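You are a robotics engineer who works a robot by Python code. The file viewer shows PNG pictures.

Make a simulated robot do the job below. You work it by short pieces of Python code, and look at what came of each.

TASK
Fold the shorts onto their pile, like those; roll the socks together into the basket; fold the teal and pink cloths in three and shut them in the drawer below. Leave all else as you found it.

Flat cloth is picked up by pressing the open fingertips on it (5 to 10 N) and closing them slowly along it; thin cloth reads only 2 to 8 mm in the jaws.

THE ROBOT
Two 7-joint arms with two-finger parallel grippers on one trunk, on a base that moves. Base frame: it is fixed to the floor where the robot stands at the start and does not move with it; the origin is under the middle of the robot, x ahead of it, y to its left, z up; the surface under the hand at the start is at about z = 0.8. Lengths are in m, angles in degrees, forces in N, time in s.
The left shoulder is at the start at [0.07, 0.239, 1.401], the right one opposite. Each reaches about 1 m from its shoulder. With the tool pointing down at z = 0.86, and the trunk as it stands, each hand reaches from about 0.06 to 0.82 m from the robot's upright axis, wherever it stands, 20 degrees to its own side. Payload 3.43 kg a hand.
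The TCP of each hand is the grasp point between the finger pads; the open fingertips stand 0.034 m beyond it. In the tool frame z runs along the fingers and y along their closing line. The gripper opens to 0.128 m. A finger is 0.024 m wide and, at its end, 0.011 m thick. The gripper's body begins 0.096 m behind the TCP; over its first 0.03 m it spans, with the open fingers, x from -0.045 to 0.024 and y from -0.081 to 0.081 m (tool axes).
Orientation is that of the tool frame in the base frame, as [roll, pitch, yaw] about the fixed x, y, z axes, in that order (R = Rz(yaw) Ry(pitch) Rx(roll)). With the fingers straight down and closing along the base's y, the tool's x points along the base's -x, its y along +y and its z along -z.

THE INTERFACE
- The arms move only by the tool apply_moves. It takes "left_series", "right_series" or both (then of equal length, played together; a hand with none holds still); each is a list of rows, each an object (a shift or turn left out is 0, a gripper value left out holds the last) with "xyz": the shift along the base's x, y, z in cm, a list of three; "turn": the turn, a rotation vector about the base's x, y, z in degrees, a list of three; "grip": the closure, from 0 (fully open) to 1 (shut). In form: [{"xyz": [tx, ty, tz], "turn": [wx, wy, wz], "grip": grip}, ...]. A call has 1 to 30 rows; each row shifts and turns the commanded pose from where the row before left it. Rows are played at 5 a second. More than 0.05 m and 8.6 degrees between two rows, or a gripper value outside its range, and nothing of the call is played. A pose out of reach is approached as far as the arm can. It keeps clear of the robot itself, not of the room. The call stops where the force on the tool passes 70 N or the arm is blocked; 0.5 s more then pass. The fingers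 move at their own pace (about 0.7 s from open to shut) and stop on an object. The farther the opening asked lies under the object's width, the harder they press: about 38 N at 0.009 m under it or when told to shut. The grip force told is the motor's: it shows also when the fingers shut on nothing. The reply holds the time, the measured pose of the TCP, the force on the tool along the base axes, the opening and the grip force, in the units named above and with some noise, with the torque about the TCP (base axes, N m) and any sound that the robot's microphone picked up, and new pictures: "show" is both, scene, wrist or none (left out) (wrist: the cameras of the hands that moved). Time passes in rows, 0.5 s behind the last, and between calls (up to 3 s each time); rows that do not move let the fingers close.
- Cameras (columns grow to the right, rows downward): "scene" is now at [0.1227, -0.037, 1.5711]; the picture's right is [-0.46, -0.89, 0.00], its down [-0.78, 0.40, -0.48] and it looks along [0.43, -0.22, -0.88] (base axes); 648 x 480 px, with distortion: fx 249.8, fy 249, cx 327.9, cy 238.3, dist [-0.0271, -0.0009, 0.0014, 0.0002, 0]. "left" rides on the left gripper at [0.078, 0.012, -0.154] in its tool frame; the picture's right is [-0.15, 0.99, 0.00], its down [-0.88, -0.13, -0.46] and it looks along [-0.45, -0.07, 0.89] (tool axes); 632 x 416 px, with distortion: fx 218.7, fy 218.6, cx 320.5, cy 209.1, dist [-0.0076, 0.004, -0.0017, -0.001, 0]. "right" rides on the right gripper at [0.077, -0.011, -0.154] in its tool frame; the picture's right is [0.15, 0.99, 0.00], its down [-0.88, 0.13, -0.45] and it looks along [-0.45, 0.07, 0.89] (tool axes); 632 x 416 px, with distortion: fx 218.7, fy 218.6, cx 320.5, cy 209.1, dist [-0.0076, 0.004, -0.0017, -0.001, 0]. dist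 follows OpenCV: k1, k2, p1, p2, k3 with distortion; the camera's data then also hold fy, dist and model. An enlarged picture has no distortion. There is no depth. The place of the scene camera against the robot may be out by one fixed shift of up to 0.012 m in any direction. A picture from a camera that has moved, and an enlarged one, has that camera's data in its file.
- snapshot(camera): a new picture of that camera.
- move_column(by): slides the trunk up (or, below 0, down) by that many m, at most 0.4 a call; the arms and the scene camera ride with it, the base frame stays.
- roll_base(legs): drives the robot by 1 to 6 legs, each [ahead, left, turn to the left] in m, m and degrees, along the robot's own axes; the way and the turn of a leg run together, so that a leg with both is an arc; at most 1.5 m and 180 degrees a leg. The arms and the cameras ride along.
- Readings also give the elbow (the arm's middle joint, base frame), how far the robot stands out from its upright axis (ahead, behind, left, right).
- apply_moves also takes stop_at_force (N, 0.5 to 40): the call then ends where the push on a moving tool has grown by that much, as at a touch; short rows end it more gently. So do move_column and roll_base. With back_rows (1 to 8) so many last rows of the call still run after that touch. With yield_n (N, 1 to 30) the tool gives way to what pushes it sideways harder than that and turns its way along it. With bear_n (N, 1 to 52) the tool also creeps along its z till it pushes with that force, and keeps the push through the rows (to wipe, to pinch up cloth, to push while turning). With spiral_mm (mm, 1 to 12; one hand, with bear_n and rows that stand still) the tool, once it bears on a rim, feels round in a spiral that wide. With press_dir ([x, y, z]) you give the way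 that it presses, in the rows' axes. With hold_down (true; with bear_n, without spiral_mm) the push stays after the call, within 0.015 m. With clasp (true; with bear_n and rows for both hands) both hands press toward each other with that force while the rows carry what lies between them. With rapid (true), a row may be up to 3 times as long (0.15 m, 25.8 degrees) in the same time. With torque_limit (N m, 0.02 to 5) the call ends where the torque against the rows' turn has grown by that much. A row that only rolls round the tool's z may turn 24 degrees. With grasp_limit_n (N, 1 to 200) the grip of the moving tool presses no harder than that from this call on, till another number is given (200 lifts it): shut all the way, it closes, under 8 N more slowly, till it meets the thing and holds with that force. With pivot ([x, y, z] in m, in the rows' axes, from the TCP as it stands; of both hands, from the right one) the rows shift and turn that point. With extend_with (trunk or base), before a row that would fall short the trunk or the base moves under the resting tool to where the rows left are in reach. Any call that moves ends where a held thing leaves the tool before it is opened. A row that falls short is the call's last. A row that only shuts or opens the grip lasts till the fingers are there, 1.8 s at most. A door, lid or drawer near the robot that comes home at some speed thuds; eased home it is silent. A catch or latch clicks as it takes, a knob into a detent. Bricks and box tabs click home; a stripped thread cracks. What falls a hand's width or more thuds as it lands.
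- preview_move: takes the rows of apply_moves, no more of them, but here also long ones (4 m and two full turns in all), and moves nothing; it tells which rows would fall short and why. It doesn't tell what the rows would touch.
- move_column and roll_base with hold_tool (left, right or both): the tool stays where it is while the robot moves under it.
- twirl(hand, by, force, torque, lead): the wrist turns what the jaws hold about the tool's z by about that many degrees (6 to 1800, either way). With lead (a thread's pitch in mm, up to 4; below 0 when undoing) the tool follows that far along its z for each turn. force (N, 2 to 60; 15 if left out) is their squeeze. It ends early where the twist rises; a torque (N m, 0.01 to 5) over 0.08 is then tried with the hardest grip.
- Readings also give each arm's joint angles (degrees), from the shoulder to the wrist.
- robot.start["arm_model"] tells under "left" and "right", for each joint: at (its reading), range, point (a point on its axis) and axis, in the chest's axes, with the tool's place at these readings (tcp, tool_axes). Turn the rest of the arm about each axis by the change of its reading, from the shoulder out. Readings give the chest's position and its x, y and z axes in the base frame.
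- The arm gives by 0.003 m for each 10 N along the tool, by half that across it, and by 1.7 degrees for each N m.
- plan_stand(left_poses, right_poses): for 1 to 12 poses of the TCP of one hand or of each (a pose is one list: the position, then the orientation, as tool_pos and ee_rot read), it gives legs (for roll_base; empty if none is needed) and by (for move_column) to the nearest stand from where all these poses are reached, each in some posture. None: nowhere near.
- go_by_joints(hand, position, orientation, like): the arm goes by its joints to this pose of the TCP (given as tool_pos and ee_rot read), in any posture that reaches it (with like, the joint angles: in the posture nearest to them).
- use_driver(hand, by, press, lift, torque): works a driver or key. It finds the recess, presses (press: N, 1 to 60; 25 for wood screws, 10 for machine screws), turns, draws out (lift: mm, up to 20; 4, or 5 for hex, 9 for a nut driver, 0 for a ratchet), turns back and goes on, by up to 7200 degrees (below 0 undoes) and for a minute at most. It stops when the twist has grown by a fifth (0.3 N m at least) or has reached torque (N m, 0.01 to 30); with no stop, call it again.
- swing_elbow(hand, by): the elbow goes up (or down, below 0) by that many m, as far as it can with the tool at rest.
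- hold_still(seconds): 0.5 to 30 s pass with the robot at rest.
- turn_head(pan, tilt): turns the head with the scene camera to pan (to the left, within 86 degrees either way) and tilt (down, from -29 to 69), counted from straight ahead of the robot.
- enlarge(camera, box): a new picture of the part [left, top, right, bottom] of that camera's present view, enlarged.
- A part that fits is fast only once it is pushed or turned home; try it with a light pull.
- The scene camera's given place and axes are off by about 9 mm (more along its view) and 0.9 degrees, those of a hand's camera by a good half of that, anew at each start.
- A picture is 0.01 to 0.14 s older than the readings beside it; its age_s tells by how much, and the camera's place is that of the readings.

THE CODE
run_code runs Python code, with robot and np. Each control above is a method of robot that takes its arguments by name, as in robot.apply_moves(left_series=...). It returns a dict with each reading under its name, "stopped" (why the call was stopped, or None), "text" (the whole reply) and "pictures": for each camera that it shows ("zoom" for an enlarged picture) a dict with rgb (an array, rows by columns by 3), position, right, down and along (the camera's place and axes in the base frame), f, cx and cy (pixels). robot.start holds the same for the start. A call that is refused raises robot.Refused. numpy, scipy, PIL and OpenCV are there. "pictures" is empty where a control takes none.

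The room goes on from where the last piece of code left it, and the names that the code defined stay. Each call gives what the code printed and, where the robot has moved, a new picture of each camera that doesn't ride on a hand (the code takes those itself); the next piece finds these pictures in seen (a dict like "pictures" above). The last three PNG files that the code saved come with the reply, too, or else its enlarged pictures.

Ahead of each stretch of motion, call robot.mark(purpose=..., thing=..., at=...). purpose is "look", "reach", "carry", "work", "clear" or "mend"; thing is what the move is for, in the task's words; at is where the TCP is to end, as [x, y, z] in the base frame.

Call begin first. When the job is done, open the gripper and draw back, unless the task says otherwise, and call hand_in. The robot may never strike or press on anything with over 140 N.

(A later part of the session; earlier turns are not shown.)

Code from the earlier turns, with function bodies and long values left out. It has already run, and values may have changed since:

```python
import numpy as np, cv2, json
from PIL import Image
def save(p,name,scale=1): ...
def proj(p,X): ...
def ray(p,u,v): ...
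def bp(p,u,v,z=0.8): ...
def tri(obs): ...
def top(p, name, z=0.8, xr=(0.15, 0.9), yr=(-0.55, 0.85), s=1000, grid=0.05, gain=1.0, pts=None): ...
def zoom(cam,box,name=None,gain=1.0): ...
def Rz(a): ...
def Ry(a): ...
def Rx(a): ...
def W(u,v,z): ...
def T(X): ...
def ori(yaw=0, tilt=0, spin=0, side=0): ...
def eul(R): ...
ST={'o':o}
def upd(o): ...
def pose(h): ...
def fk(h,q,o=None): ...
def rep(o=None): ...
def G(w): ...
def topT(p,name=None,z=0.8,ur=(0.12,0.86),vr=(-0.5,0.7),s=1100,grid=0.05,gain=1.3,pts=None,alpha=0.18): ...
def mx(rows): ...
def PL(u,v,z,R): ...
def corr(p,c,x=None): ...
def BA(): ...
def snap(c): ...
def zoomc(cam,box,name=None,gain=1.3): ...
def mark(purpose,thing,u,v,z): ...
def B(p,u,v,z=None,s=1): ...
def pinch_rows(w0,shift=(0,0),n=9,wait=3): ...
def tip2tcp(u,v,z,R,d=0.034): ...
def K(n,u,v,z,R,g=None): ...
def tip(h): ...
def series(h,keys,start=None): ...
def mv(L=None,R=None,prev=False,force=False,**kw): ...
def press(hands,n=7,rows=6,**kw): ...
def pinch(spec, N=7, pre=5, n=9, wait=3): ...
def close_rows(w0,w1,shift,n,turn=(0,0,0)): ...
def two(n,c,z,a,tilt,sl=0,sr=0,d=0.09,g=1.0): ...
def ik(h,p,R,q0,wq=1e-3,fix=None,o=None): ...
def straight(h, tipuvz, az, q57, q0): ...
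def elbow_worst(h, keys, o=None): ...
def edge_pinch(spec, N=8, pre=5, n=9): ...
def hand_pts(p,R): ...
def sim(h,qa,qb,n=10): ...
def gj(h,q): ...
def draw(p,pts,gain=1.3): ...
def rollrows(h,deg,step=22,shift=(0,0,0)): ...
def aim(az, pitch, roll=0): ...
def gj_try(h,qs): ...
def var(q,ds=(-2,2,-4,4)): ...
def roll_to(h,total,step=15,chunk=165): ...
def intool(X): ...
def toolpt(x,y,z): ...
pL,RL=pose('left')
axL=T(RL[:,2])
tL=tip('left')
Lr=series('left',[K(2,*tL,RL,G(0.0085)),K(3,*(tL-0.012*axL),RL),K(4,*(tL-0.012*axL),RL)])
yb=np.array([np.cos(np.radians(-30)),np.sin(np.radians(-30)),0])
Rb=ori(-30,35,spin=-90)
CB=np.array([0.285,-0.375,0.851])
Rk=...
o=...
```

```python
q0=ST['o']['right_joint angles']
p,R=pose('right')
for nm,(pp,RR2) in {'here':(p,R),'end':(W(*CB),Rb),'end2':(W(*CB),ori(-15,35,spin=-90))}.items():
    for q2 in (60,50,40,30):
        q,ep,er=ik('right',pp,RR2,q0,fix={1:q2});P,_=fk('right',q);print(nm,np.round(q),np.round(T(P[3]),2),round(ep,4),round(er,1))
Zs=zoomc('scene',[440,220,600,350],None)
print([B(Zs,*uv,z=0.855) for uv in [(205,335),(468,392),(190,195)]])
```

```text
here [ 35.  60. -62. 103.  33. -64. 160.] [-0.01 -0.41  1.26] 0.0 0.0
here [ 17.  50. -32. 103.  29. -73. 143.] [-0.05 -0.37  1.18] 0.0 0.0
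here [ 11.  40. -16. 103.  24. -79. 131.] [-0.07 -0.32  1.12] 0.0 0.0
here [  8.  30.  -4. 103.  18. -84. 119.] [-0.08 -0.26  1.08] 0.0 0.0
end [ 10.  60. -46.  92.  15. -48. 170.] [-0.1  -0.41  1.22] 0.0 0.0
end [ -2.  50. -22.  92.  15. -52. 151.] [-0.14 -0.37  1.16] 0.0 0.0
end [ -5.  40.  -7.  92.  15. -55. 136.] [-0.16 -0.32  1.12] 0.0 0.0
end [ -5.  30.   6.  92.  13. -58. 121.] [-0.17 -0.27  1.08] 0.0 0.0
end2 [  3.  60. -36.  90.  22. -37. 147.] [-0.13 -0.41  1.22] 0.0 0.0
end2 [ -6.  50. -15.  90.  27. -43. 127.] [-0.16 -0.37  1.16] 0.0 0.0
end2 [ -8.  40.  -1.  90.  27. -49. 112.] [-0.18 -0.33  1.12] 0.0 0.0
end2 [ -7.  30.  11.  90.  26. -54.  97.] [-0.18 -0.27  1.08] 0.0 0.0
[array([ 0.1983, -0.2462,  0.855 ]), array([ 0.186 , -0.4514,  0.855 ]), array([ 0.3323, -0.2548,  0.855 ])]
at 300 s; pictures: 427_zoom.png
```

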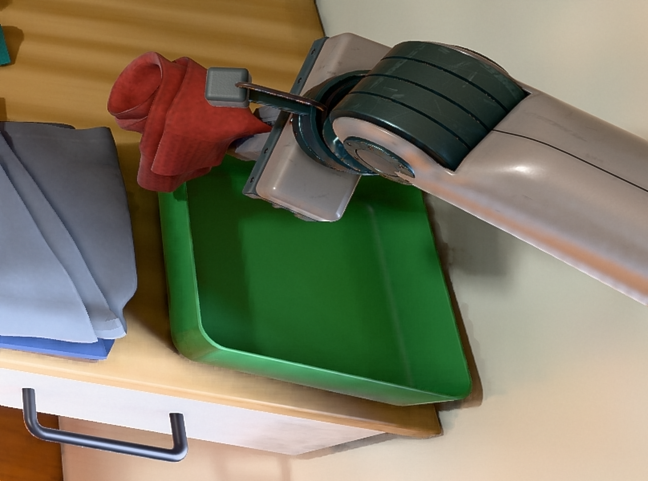

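```python
o=upd(robot.swing_elbow(hand='right',by=-0.17));rep(o)
CB=np.array([0.277,-0.372,0.851])
Rk=[(5,tuple(CB+0.028*yb+[0,0,0.075]),Rb,1.0),(3,tuple(CB+0.028*yb+[0,0,0.025]),Rb),(4,tuple(CB-0.008*yb),Rb)]
o=mv(R=Rk)
save(snap('right'),'r.png',1.5);zoomc('scene',[460,240,590,350],'z1.png')
```

```text
left uvz [0.2923 0.3456 1.1034] rot [92.7, 14.7, 45.4] F [-5.9, 3.0, -1.0] w 0.0076 gf 0.0 q [7.7, 52.3, -40.6, 115.8, 156.0, -8.8, 171.3] elb [-0.103  0.754  1.174] wr [0.148 0.535 1.115]
right uvz [ 0.3503 -0.2601  0.9501] rot [152.4, 0.6, 77.9] F [-1.1, 0.1, -0.2] w 0.009 gf 17.9 q [8.8, 35.9, -10.3, 103.8, 21.2, -81.6, 125.9] elb [-0.08  -0.297  1.106] wr [ 0.245 -0.22   1.161]
t 305.2 base [-0.2577, 0.151, 7.7] chest z 1.4468 ['stops so far: 1']
left uvz [0.2922 0.3452 1.1035] rot [92.7, 14.7, 45.4] F [-6.3, 3.4, -1.2] w 0.0076 gf 0.0 q [7.8, 52.2, -40.7, 115.6, 156.0, -8.9, 171.3] elb [-0.103  0.753  1.174] wr [0.148 0.535 1.115]
right uvz [ 0.2701 -0.3682  0.8509] rot [144.6, 0.1, 67.8] F [-1.3, -0.5, 0.4] w 0.0087 gf 17.1 q [-8.5, 34.6, 0.5, 95.2, 12.4, -57.1, 129.9] elb [-0.185 -0.295  1.095] wr [ 0.149 -0.298  1.045]
t 308.3 base [-0.2577, 0.151, 7.7] chest z 1.4473 ["right joints allow a turn about the tool's z of: [120.0, -360.0]", 'stops so far: 1']
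at 309 s; pictures: scene, r.png, z1.png
```

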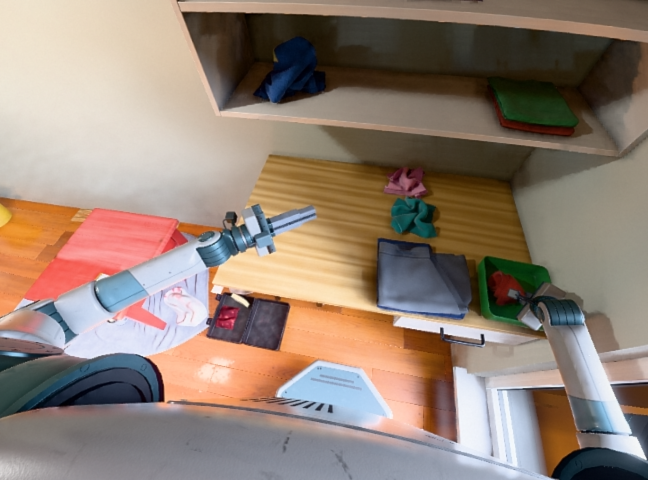

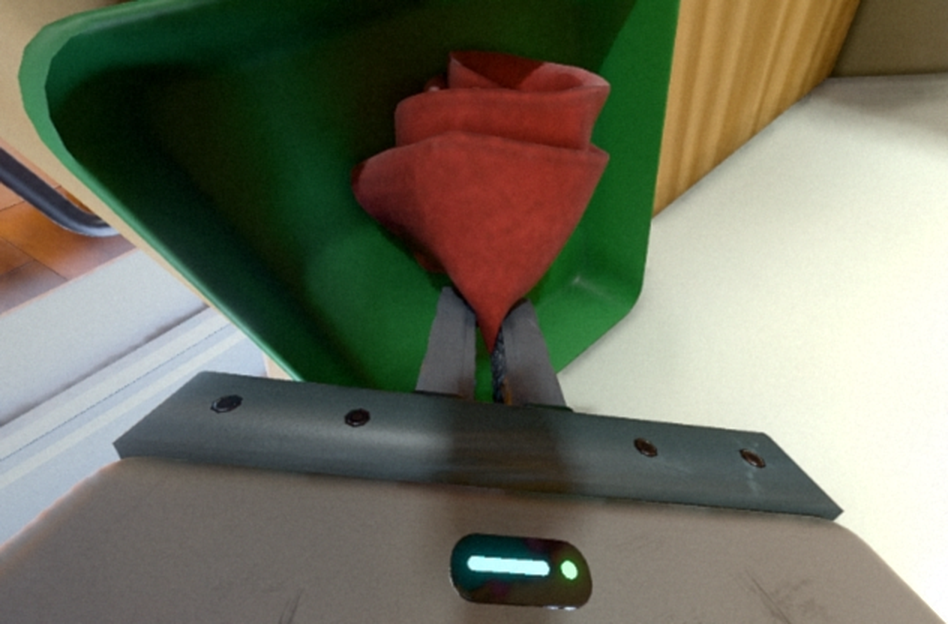

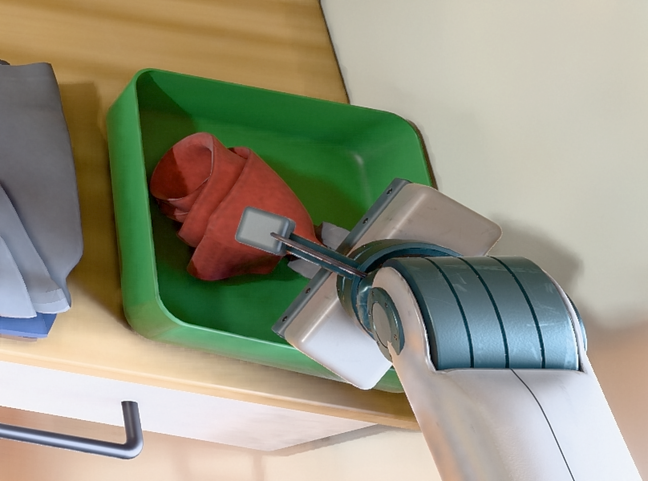

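```python
p,R=pose('right');c=T(p);A=T(R.T)
mark('clear','the rolled socks in the basket',0.24,-0.27,0.98)
c1=c+0.016*A[1]+[0,0,-0.002];c2=c1-0.012*A[0]-0.075*A[2]
Rk=[(4,tuple(c1),R,(G(0.015),G(0.052))),(5,tuple(c2),R),(6,(0.25,-0.22,0.97),ori(-10,28,spin=-70))]
print(elbow_worst('right',Rk))
o=mv(R=Rk,grasp_limit_n=200)
save(snap('right'),'r.png',1.5);zoomc('scene',[470,245,575,340],'z1.png',1.5)
```

```text
[(0.57, [-0.04, -0.43, 1.29], [0.16, -0.31, 1.05]), (0.5, [-0.07, -0.46, 1.34], [0.12, -0.29, 1.11]), (0.43, [-0.04, -0.44, 1.33], [0.14, -0.2, 1.18])]
left uvz [0.2923 0.3452 1.1035] rot [92.7, 14.6, 45.4] F [-6.1, 2.9, -0.9] w 0.0076 gf 0.0 q [7.8, 52.3, -40.7, 115.8, 156.0, -8.8, 171.3] elb [-0.103  0.754  1.174] wr [0.148 0.535 1.115]
right uvz [ 0.25   -0.22    0.9699] rot [153.6, 8.9, 105.4] F [-0.6, -0.3, -0.2] w 0.0518 gf 0.0 q [-4.5, 47.7, -13.6, 122.8, 26.1, -78.2, 113.6] elb [-0.157 -0.363  1.152] wr [ 0.139 -0.201  1.181]
t 313.2 base [-0.2577, 0.151, 7.7] chest z 1.4464 ["right joints allow a turn about the tool's z of: [130.0, -330.0]", 'stops so far: 1']
at 313 s; pictures: scene, r.png, z1.png
```

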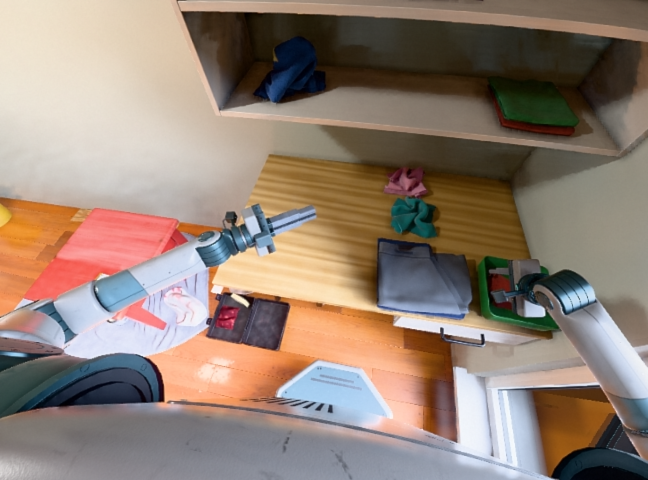

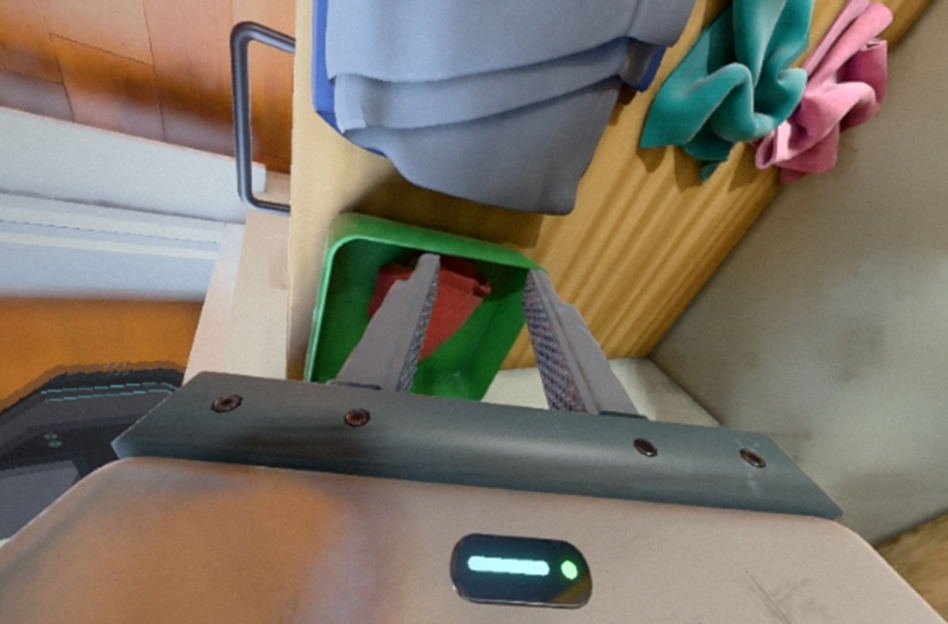

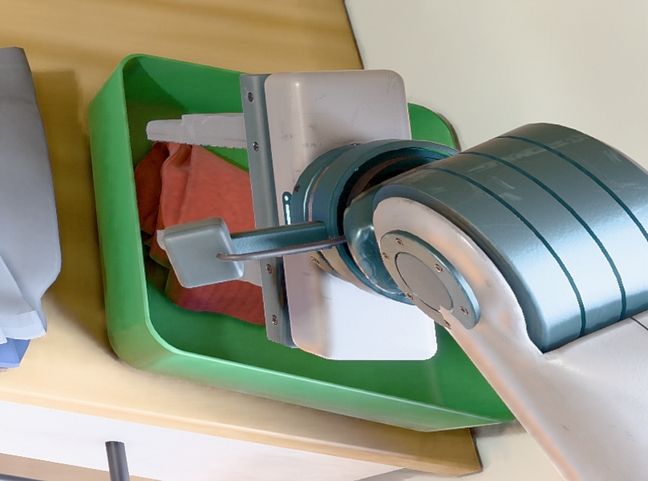

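```python
Zt=zoomc('scene',[378,160,450,242],'z1.png',1.5)
topT(Zt,'t0.png',z=0.803,ur=(0.44,0.92),vr=(-0.17,0.16),s=2200,gain=1.5,grid=0.025)
Zr=zoomc('right',[415,0,605,130],'z2.png',1.5)
```

```text
at 313 s; pictures: z1.png, t0.png, z2.png
```

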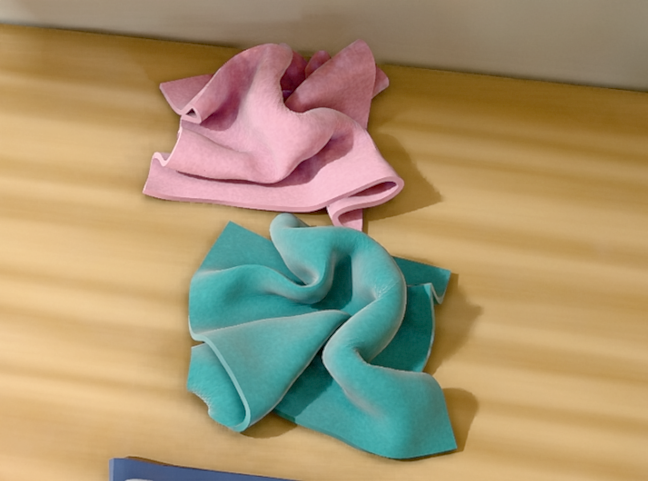

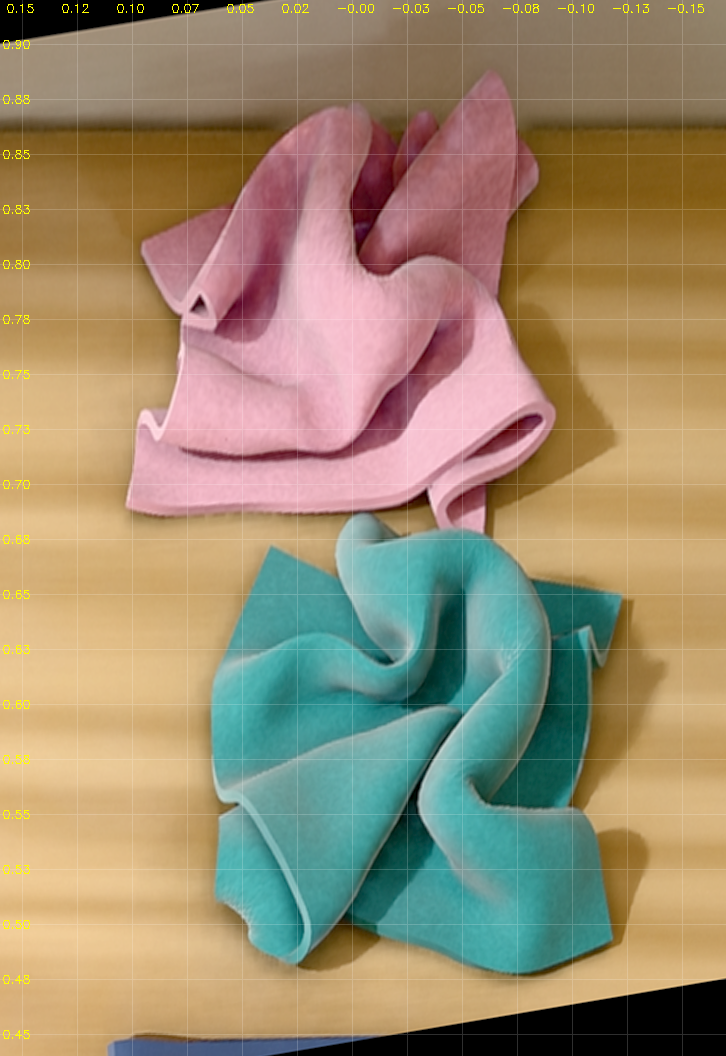

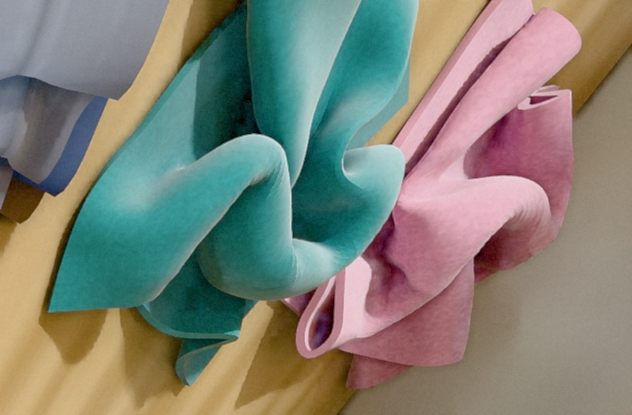

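```python
mark('reach','the near right corner of the teal cloth',0.48,-0.09,0.835)
Rk=[K(8,0.39,-0.235,0.94,ori(15,35),G(0.045))]
print(elbow_worst('right',Rk))
o=mv(R=Rk)
Rl=ori(-30,40)
tgt=W(*tip2tcp(0.365,-0.06,0.91,Rl))
qh,ep,er=ik('left',tgt,Rl,[45,5,-60,60,25,-60,30]);print(np.round(qh),ep,er)
sim('left',o['left_joint angles'],qh,8)
```

```text
[(0.54, [-0.01, -0.43, 1.33], [0.24, -0.28, 1.16])]
left uvz [0.292  0.3447 1.1037] rot [92.7, 14.6, 45.4] F [-5.8, 3.0, -0.5] w 0.0076 gf 0.0 q [7.7, 52.3, -40.6, 115.8, 156.0, -8.9, 171.2] elb [-0.103  0.753  1.174] wr [0.148 0.534 1.116]
right uvz [ 0.3715 -0.2409  0.9679] rot [180.0, 35.4, -156.9] F [-0.4, 0.9, -0.4] w 0.0448 gf 0.0 q [22.5, 61.6, -44.9, 101.0, 47.1, -44.0, 22.0] elb [-0.058 -0.417  1.25 ] wr [ 0.237 -0.276  1.162]
t 316.3 base [-0.2577, 0.151, 7.7] chest z 1.447 ["right joints allow a turn about the tool's z of: [250.0, -270.0]", 'stops so far: 1']
[ 35.  -8. -69.  77.   3. -66.  44.] 6.805918809774012e-07 0.0005817467194176126
0.0 tip [0.31  0.319 1.104] zmin 1.022 umax 0.319 elb [-0.1   0.75  1.17] wr [0.15 0.53 1.12]
0.1 tip [0.296 0.251 1.079] zmin 0.989 umax 0.305 elb [-0.08  0.71  1.14] wr [0.17 0.49 1.09]
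0.2 tip [0.277 0.181 1.042] zmin 0.964 umax 0.305 elb [-0.06  0.67  1.11] wr [0.19 0.43 1.07]
0.4 tip [0.259 0.116 0.996] zmin 0.963 umax 0.318 elb [-0.03  0.62  1.09] wr [0.2  0.37 1.05]
0.5 tip [0.249 0.06  0.947] zmin 0.936 umax 0.326 elb [-0.    0.56  1.07] wr [0.22 0.31 1.05]
0.6 tip [0.253 0.016 0.903] zmin 0.878 umax 0.332 elb [0.03 0.51 1.07] wr [0.23 0.24 1.06]
0.8 tip [ 0.276 -0.015  0.875] zmin 0.847 umax 0.318 elb [0.05 0.45 1.08] wr [0.23 0.17 1.07]
0.9 tip [ 0.316 -0.039  0.874] zmin 0.855 umax 0.329 elb [0.07 0.39 1.09] wr [0.23 0.1  1.09]
1.0 tip [ 0.365 -0.06   0.91 ] zmin 0.910 umax 0.385 elb [0.08 0.34 1.11] wr [0.21 0.03 1.12]
at 316 s; pictures: scene
```

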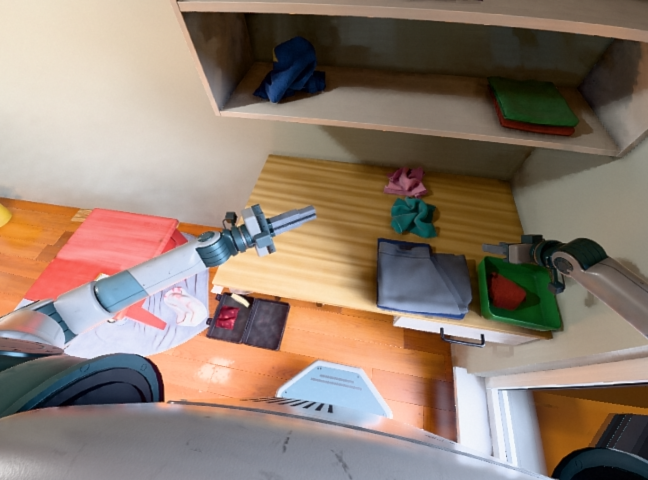

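```python
Zk=zoomc('scene',[470,245,575,340],'z1.png',1.6)
o=upd(robot.swing_elbow(hand='right',by=-0.17));P,_=fk('right',o['right_joint angles']);print(T(P[3]))
cands=[]
for tp in [(0.37,0.12,0.98),(0.37,0.18,1.02),(0.38,0.25,1.05)]:
    q,ep,er=ik('left',W(*tip2tcp(*tp,Rl)),Rl,[35,20,-60,100,20,-70,35]);cands.append(q);print(np.round(q),round(ep,4))
sim('left',o['left_joint angles'],cands[0],6)
o=gj_try('left',cands)
P,_=fk('right',o['right_joint angles']);assert T(P[3])[1]>-0.36
o=upd(robot.roll_base(legs=[[0.12,0,0]]));rep(o)
```

```text
[-0.09020966 -0.25685041  1.0779552 ]
[ 34.  15. -62. 107.  14. -76.  39.] 0.0
[ 36.  22. -59. 115.  20. -79.  38.] 0.0
[ 38.  31. -55. 120.  28. -78.  36.] 0.0
0.0 tip [0.31  0.319 1.104] zmin 1.021 umax 0.319 elb [-0.1   0.75  1.17] wr [0.15 0.53 1.12]
0.2 tip [0.269 0.237 1.105] zmin 1.012 umax 0.287 elb [-0.08  0.72  1.14] wr [0.17 0.49 1.11]
0.3 tip [0.23  0.171 1.075] zmin 1.024 umax 0.294 elb [-0.05  0.68  1.12] wr [0.18 0.43 1.11]
0.5 tip [0.214 0.129 1.022] zmin 1.002 umax 0.302 elb [-0.01  0.64  1.11] wr [0.2  0.38 1.12]
0.7 tip [0.235 0.11  0.972] zmin 0.943 umax 0.303 elb [0.02 0.6  1.1 ] wr [0.21 0.32 1.14]
0.8 tip [0.294 0.11  0.951] zmin 0.929 umax 0.312 elb [0.06 0.55 1.1 ] wr [0.22 0.26 1.16]
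1.0 tip [0.37 0.12 0.98] zmin 0.980 umax 0.390 elb [0.09 0.51 1.11] wr [0.22 0.21 1.19]
left uvz [0.3508 0.1307 1.0065] rot [-179.9, 39.9, 157.8] F [-3.6, 2.0, -0.4] w 0.0076 gf 0.1 q [33.3, 14.4, -60.8, 107.7, 13.5, -77.1, 37.4] elb [0.081 0.505 1.103] wr [0.217 0.208 1.189]
right uvz [ 0.3716 -0.2414  0.9673] rot [179.9, 35.4, -157.1] F [0.1, 0.4, -0.6] w 0.0448 gf 0.1 q [6.4, 28.2, 6.6, 101.3, 38.0, -75.0, -15.1] elb [-0.09  -0.258  1.077] wr [ 0.237 -0.276  1.162]
t 323.7 base [-0.2577, 0.151, 7.7] chest z 1.4465 ['stops so far: 1']
left uvz [0.4696 0.1307 1.0066] rot [-179.9, 39.9, 157.8] F [-3.4, 1.7, -0.7] w 0.0076 gf 0.1 q [33.2, 14.4, -60.8, 107.8, 13.5, -77.1, 37.4] elb [0.199 0.505 1.103] wr [0.335 0.208 1.189]
right uvz [ 0.4904 -0.2417  0.9676] rot [179.9, 35.2, -157.1] F [-0.1, -0.2, -1.2] w 0.0448 gf 0.0 q [6.5, 28.3, 6.5, 101.2, 38.0, -75.3, -15.0] elb [ 0.03  -0.259  1.077] wr [ 0.357 -0.277  1.162]
t 325.8 base [-0.1405, 0.1699, 7.9] chest z 1.4465 ['stops so far: 1']
at 326 s; pictures: scene, z1.png
```

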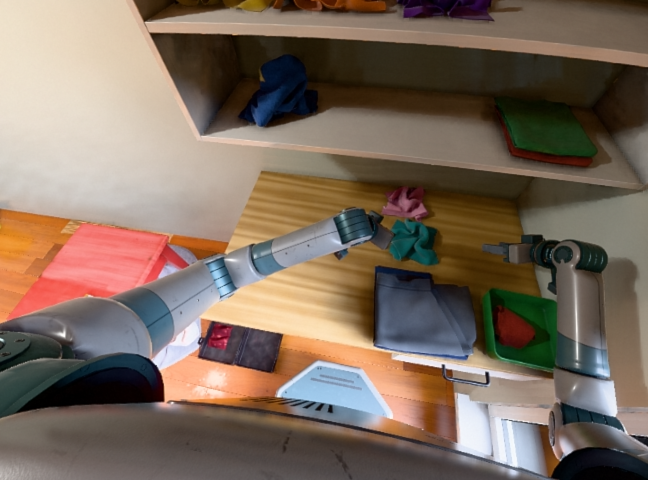

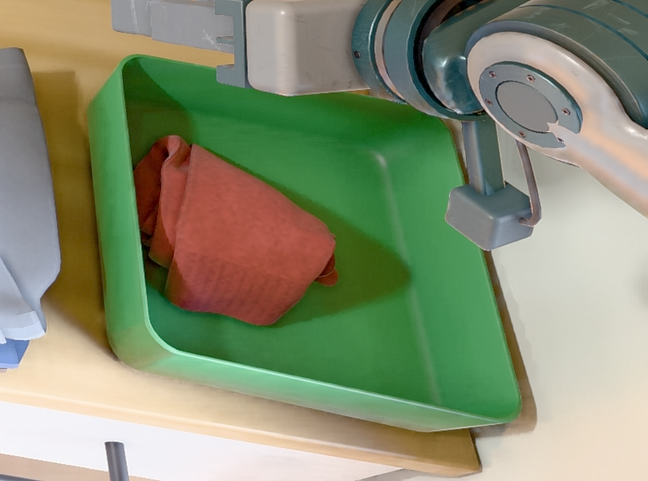

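```python
o=mv(L=[K(8,0.495,-0.098,0.865,Rl,G(0.046))])
L6=snap('left');R6=snap('right')
a=topT(L6,None,z=0.805,ur=(0.43,0.72),vr=(-0.2,0.1),s=2400,gain=1.4,grid=0.025);b=topT(R6,None,z=0.805,ur=(0.43,0.72),vr=(-0.2,0.1),s=2400,gain=1.4,grid=0.025)
Image.fromarray(np.hstack([a,b])).save('t1.png')
save(np.hstack([L6['rgb'],R6['rgb']]),'l.png',1.2)
```

```text
left uvz [ 0.4766 -0.0866  0.8905] rot [-179.9, 39.8, 157.9] F [-3.6, 1.9, -0.4] w 0.0456 gf 0.0 q [37.4, -13.2, -75.0, 61.7, 3.4, -56.6, 49.8] elb [0.211 0.297 1.126] wr [ 0.343 -0.01   1.074]
right uvz [ 0.4915 -0.2415  0.9674] rot [179.9, 35.1, -157.1] F [0.1, 0.5, -0.2] w 0.0448 gf 0.1 q [6.5, 28.3, 6.4, 101.4, 37.8, -75.4, -14.9] elb [ 0.03  -0.26   1.077] wr [ 0.357 -0.277  1.162]
t 328.4 base [-0.1406, 0.1699, 7.9] chest z 1.4466 ["left joints allow a turn about the tool's z of: [170.0, 0.0]", 'stops so far: 1']
at 328 s; pictures: scene, t1.png, l.png
```

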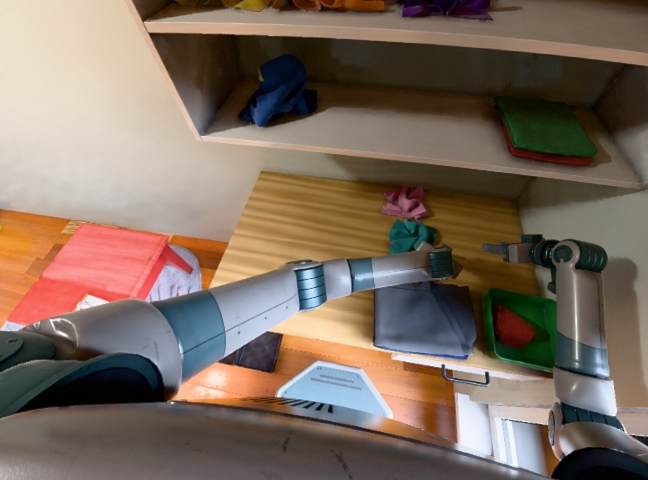

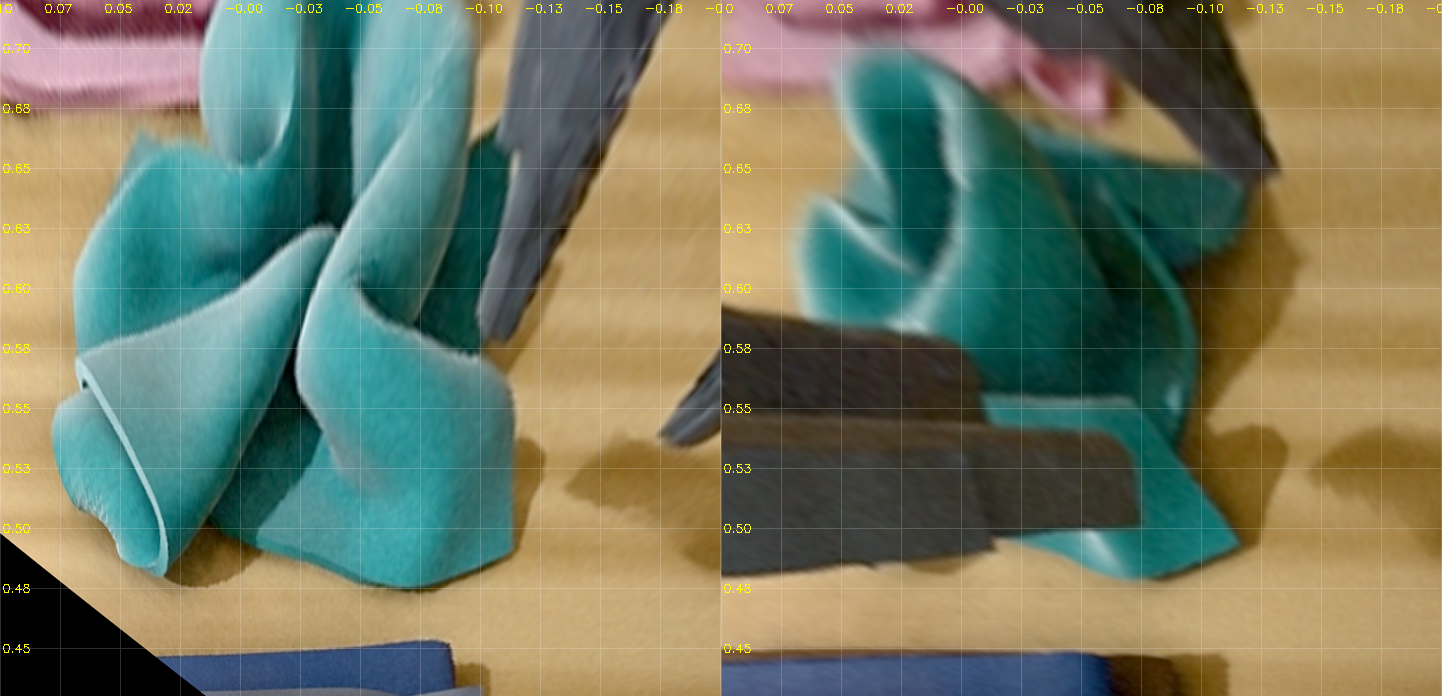

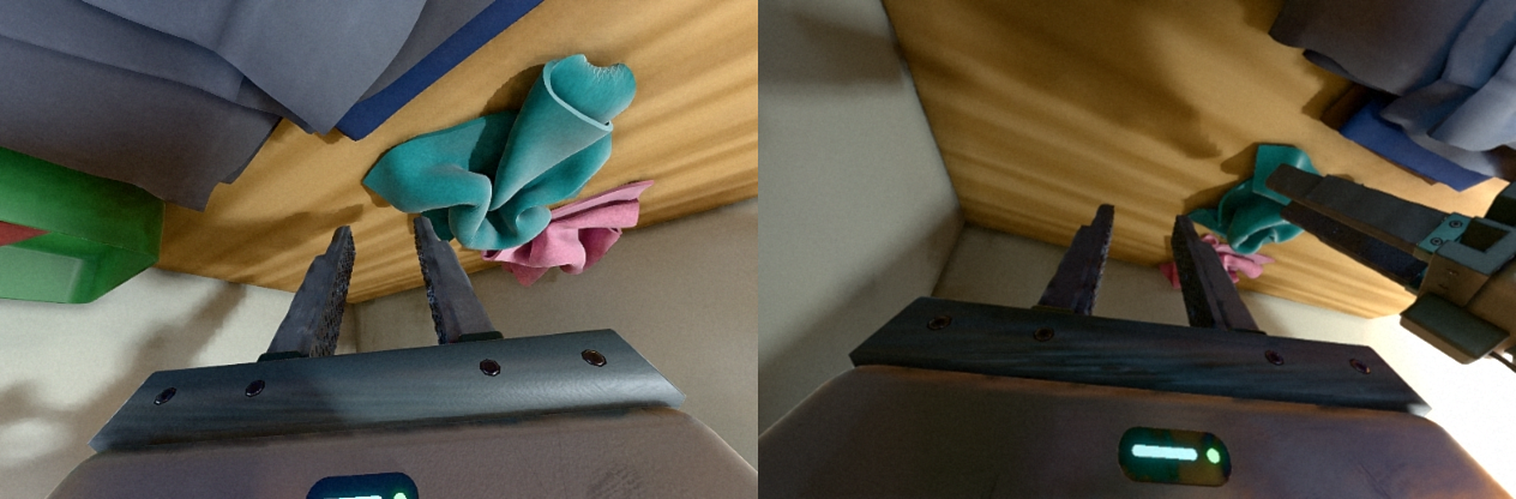

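```python
rep()
ps=snap('scene');pl=snap('left');pr=snap('right')
save(ps,'a.png',1.6);save(pl,'b.png',1.6);save(pr,'c.png',1.6)
print(tip('left'),tip('right'))
```

```text
left uvz [ 0.4766 -0.0866  0.8905] rot [-179.9, 39.8, 157.9] F [-3.6, 1.9, -0.4] w 0.0456 gf 0.0 q [37.4, -13.2, -75.0, 61.7, 3.4, -56.6, 49.8] elb [0.211 0.297 1.126] wr [ 0.343 -0.01   1.074]
right uvz [ 0.4915 -0.2415  0.9674] rot [179.9, 35.1, -157.1] F [0.1, 0.5, -0.2] w 0.0448 gf 0.1 q [6.5, 28.3, 6.4, 101.4, 37.8, -75.4, -14.9] elb [ 0.03  -0.26   1.077] wr [ 0.357 -0.277  1.162]
t 328.4 base [-0.1406, 0.1699, 7.9] chest z 1.4466 ["left joints allow a turn about the tool's z of: [170.0, 0.0]", 'stops so far: 1']
[ 0.4954 -0.0976  0.8644] [ 0.5103 -0.2364  0.9396]
at 328 s; pictures: a.png, b.png, c.png
```

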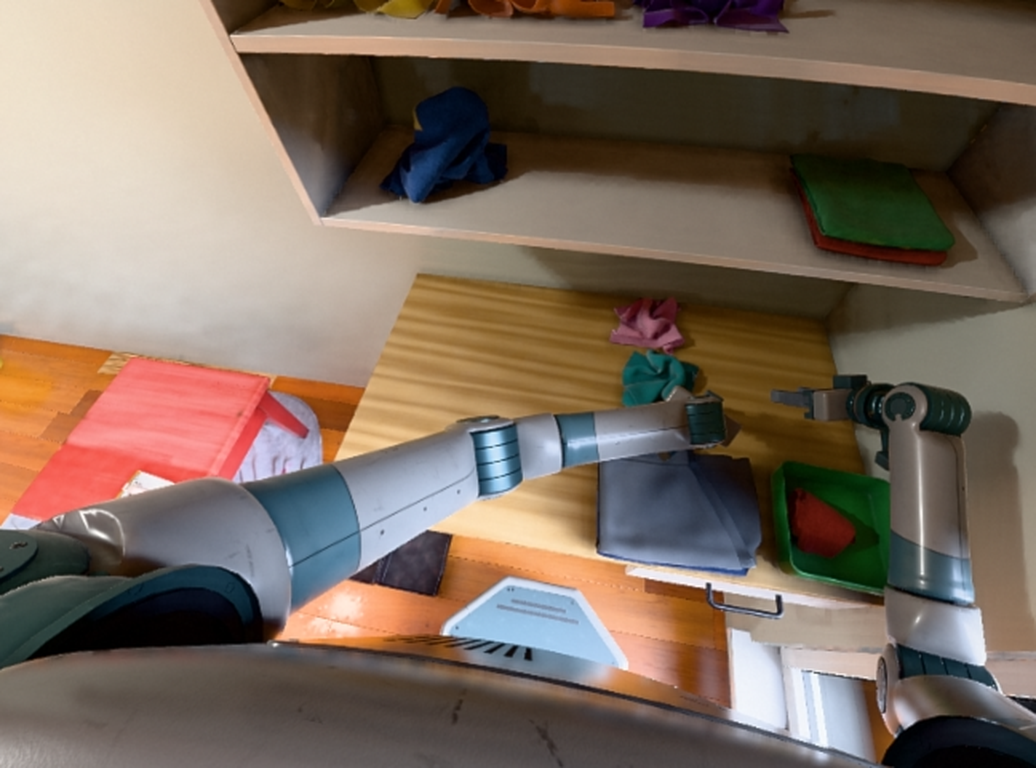

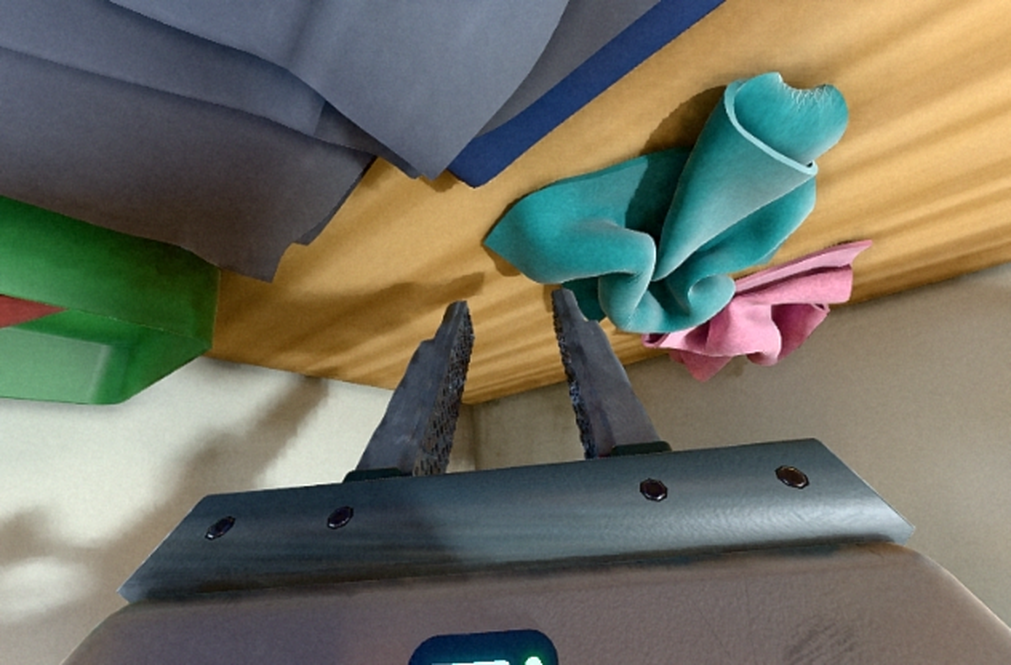

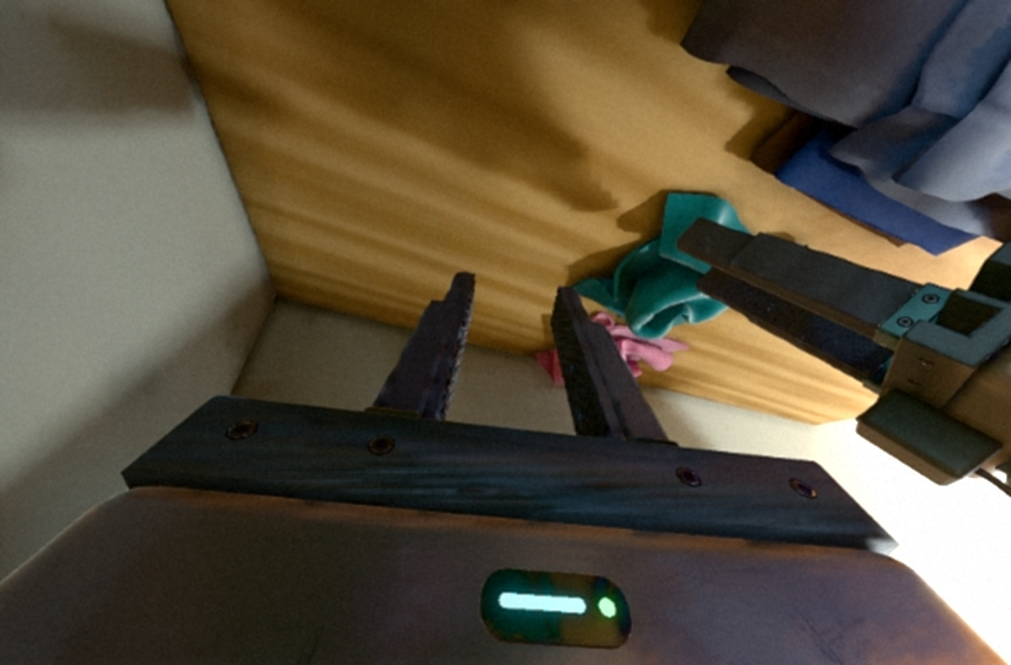

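```python
zl=zoomc('left',[280,30,560,240],'a.png');zr=zoomc('right',[330,90,490,250],'b.png')
topT(pl,'c.png',z=0.806,ur=(0.42,0.75),vr=(-0.2,0.15),s=2200,grid=0.02)
for p in (zl,zr): print(p['rgb'].shape)
print(T(pl['position']))
```

```text
(415, 632, 3)
(415, 632, 3)
[0.34239166 0.00302756 0.95372321]
at 328 s; pictures: a.png, b.png, c.png
```

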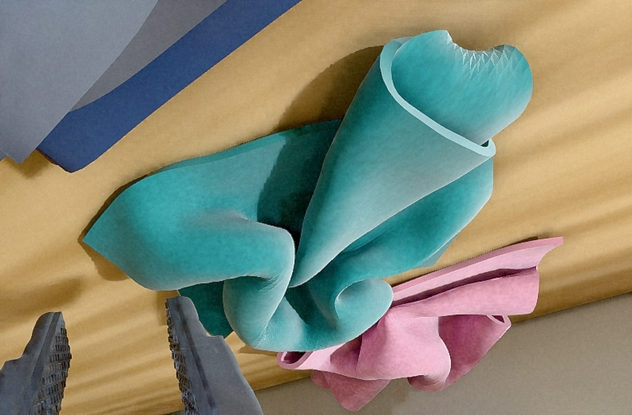

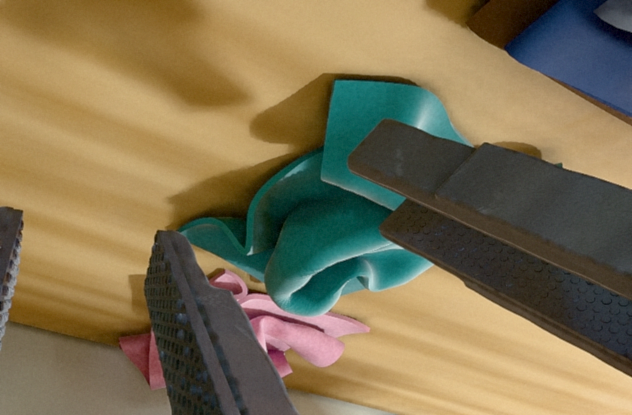

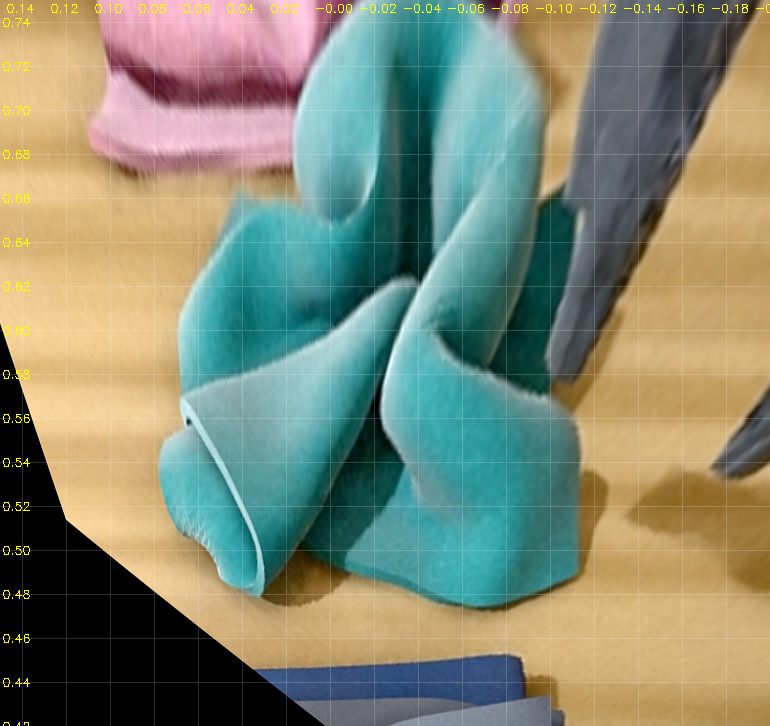

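```python
for nm,p,pts in (('R',zr,[(178,229),(333,80),(322,180),(247,252),(420,84)]),('L',zl,[(82,239),(170,290)])):
    for q in pts: print(nm,q,B(p,*q,z=0.804),B(p,*q,z=0.815))
zs=zoomc('scene',[375,175,465,265],'a.png')
Rl=ori(-30,40,side=3);Rr=ori(35,36)
print(elbow_worst('right',[K(1,0.632,-0.108,0.87,Rr),K(1,0.637,-0.105,0.81,Rr)]))
mv(L=[K(6,0.50,-0.104,0.81,Rl)],R=[K(6,0.637,-0.105,0.81,Rr)],prev=True)
```

```text
R (178, 229) [ 0.6413 -0.1197  0.804 ] [ 0.6283 -0.1272  0.815 ]
R (333, 80) [ 0.4947 -0.1156  0.804 ] [ 0.4883 -0.1233  0.815 ]
R (322, 180) [ 0.555  -0.0678  0.804 ] [ 0.5459 -0.0777  0.815 ]
R (247, 252) [ 0.6418 -0.0598  0.804 ] [ 0.6289 -0.07    0.815 ]
R (420, 84) [ 0.478  -0.0758  0.804 ] [ 0.4723 -0.0853  0.815 ]
L (82, 239) [ 0.4908 -0.1133  0.804 ] [ 0.4799 -0.1048  0.815 ]
L (170, 290) [ 0.5705 -0.104   0.804 ] [ 0.5537 -0.0961  0.815 ]
[(0.67, [0.24, -0.32, 1.26], [0.5, -0.2, 1.09]), (0.7, [0.25, -0.28, 1.23], [0.51, -0.2, 1.03])]
6 {'left_series': (1.12, 0.52), 'right_series': (4.52, 3.33)} left hand would fall short: row 5 (row 5: the arm would meet the robot's body; short by 0.01 m and 1.0 degrees; the last pose is in reach with the trunk moved by -0.05 m; with extend_with the robot looks for a place from which the rows are in reach)
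at 328 s; pictures: scene, a.png
```

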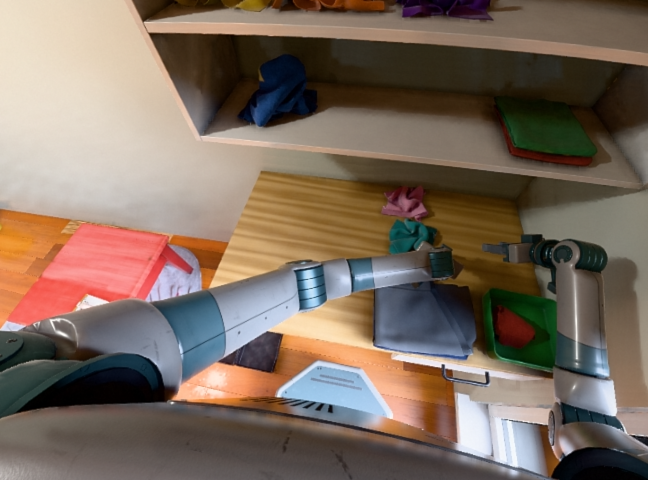

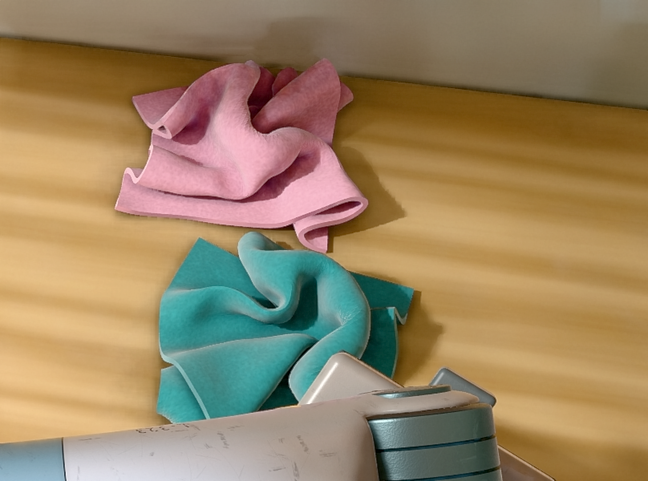

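```python
for R_ in (ori(-30,40,side=3),ori(-30,44,side=3),ori(-36,42,side=3),ori(-40,42,spin=10,side=3),ori(-22,44,side=3)):
    mv(L=[K(4,0.50,-0.104,0.807,R_)],prev=True)
for q in [(415,290),(404,322),(372,308),(198,238),(160,370),(116,210),(326,252),(133,98)]: print(q,B(zs,*q,z=0.804))
topT(zs,'a.png',z=0.805,ur=(0.5,0.86),vr=(-0.18,0.14),s=2400,grid=0.02);
```

```text
4 {'left_series': (1.73, 0.78)} left hand would fall short: row 4 (row 4: the arm would meet the robot's body; short by 0.012 m and 1.0 degrees; the last pose is in reach with the trunk moved by -0.05 m; with extend_with the robot looks for a place from which the rows are in reach)
4 {'left_series': (1.77, 1.3)} left hand would fall short: row 4 (row 4: the arm would meet the robot's body; short by 0.012 m and 1.0 degrees; the last pose is in reach with the trunk moved by -0.05 m; with extend_with the robot looks for a place from which the rows are in reach)
4 {'left_series': (1.74, 1.28)} every row is in reach
4 {'left_series': (1.74, 1.22)} every row is in reach
4 {'left_series': (1.78, 2.79)} left hand would fall short: row 3, 4 (row 3: the arm would meet the robot's body; short by 0.018 m and 3.0 degrees; the last pose is in reach with the trunk moved by -0.1 m; with extend_with the robot looks for a place from which the rows are in reach)
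(415, 290) [ 0.6477 -0.1225  0.804 ]
(404, 322) [ 0.6171 -0.1129  0.804 ]
(372, 308) [ 0.6259 -0.0903  0.804 ]
(198, 238) [0.6702 0.0387 0.804 ]
(160, 370) [0.5459 0.0623 0.804 ]
(116, 210) [0.6872 0.1026 0.804 ]
(326, 252) [ 0.6726 -0.0579  0.804 ]
(133, 98) [0.8072 0.0958 0.804 ]
at 328 s; pictures: scene, a.png
```

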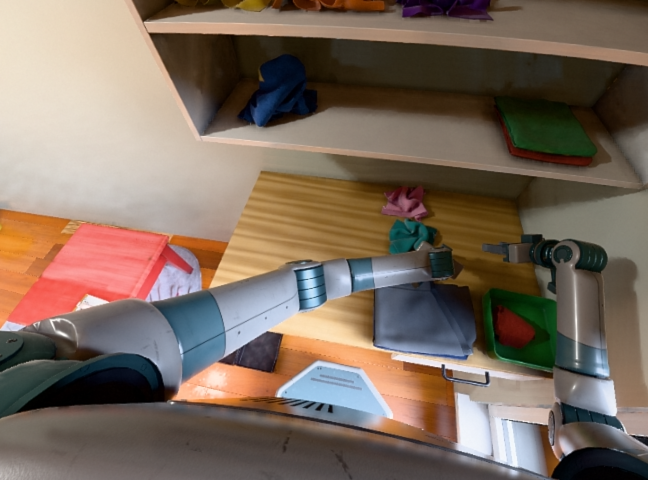

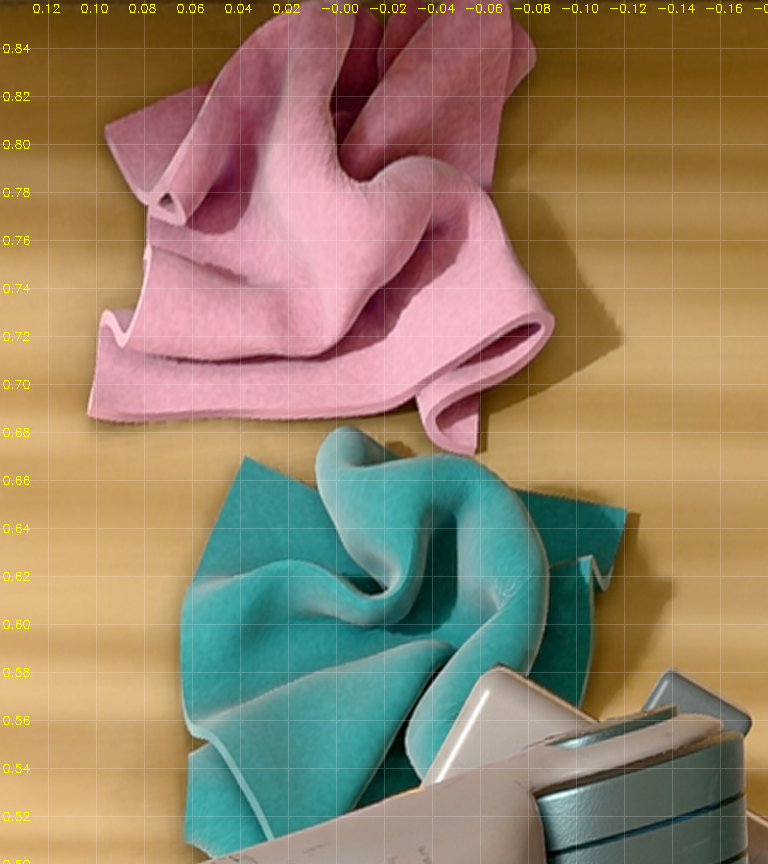

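```python
Rl=ori(-39,42,side=4);Rr=ori(33,37,side=4)
ok=mv(L=[K(6,0.504,-0.109,0.806,Rl)],R=[K(6,0.647,-0.108,0.808,Rr)],prev=True)
if ok:
    mark('reach','teal cloth',*tip2tcp(0.504,-0.109,0.81,Rl))
    mv(L=[K(7,0.504,-0.109,0.832,Rl)],R=[K(4,0.60,-0.15,0.90,ori(27,36,side=2)),K(3,0.645,-0.11,0.845,Rr)])
    zl=zoomc('left',[240,90,440,240],'a.png');zr=zoomc('right',[220,90,420,240],'b.png')
    print(tip('left'),tip('right'))
```

```text
6 {'left_series': (1.24, 1.23), 'right_series': (4.62, 3.44)} every row is in reach
left uvz [ 0.4849 -0.0971  0.8568] rot [176.0, 42.4, 148.9] F [-3.1, 1.8, -0.5] w 0.0456 gf 0.1 q [40.6, -14.6, -84.2, 52.2, 4.6, -45.4, 52.1] elb [0.224 0.286 1.14 ] wr [ 0.348 -0.009  1.032]
right uvz [ 0.6286 -0.1226  0.872 ] rot [176.1, 37.0, -139.1] F [0.9, 0.6, -1.1] w 0.0448 gf 0.1 q [28.9, 18.9, -8.4, 60.0, 47.9, -61.3, -44.4] elb [ 0.182 -0.187  1.106] wr [ 0.516 -0.213  1.062]
t 330.3 base [-0.1406, 0.1699, 7.9] chest z 1.4466 ["left joints allow a turn about the tool's z of: [120.0, 0.0]", "right joints allow a turn about the tool's z of: [230.0, -140.0]", 'stops so far: 1']
[ 0.5041 -0.1096  0.8318] [ 0.6445 -0.1095  0.8449]
at 330 s; pictures: scene, a.png, b.png
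```

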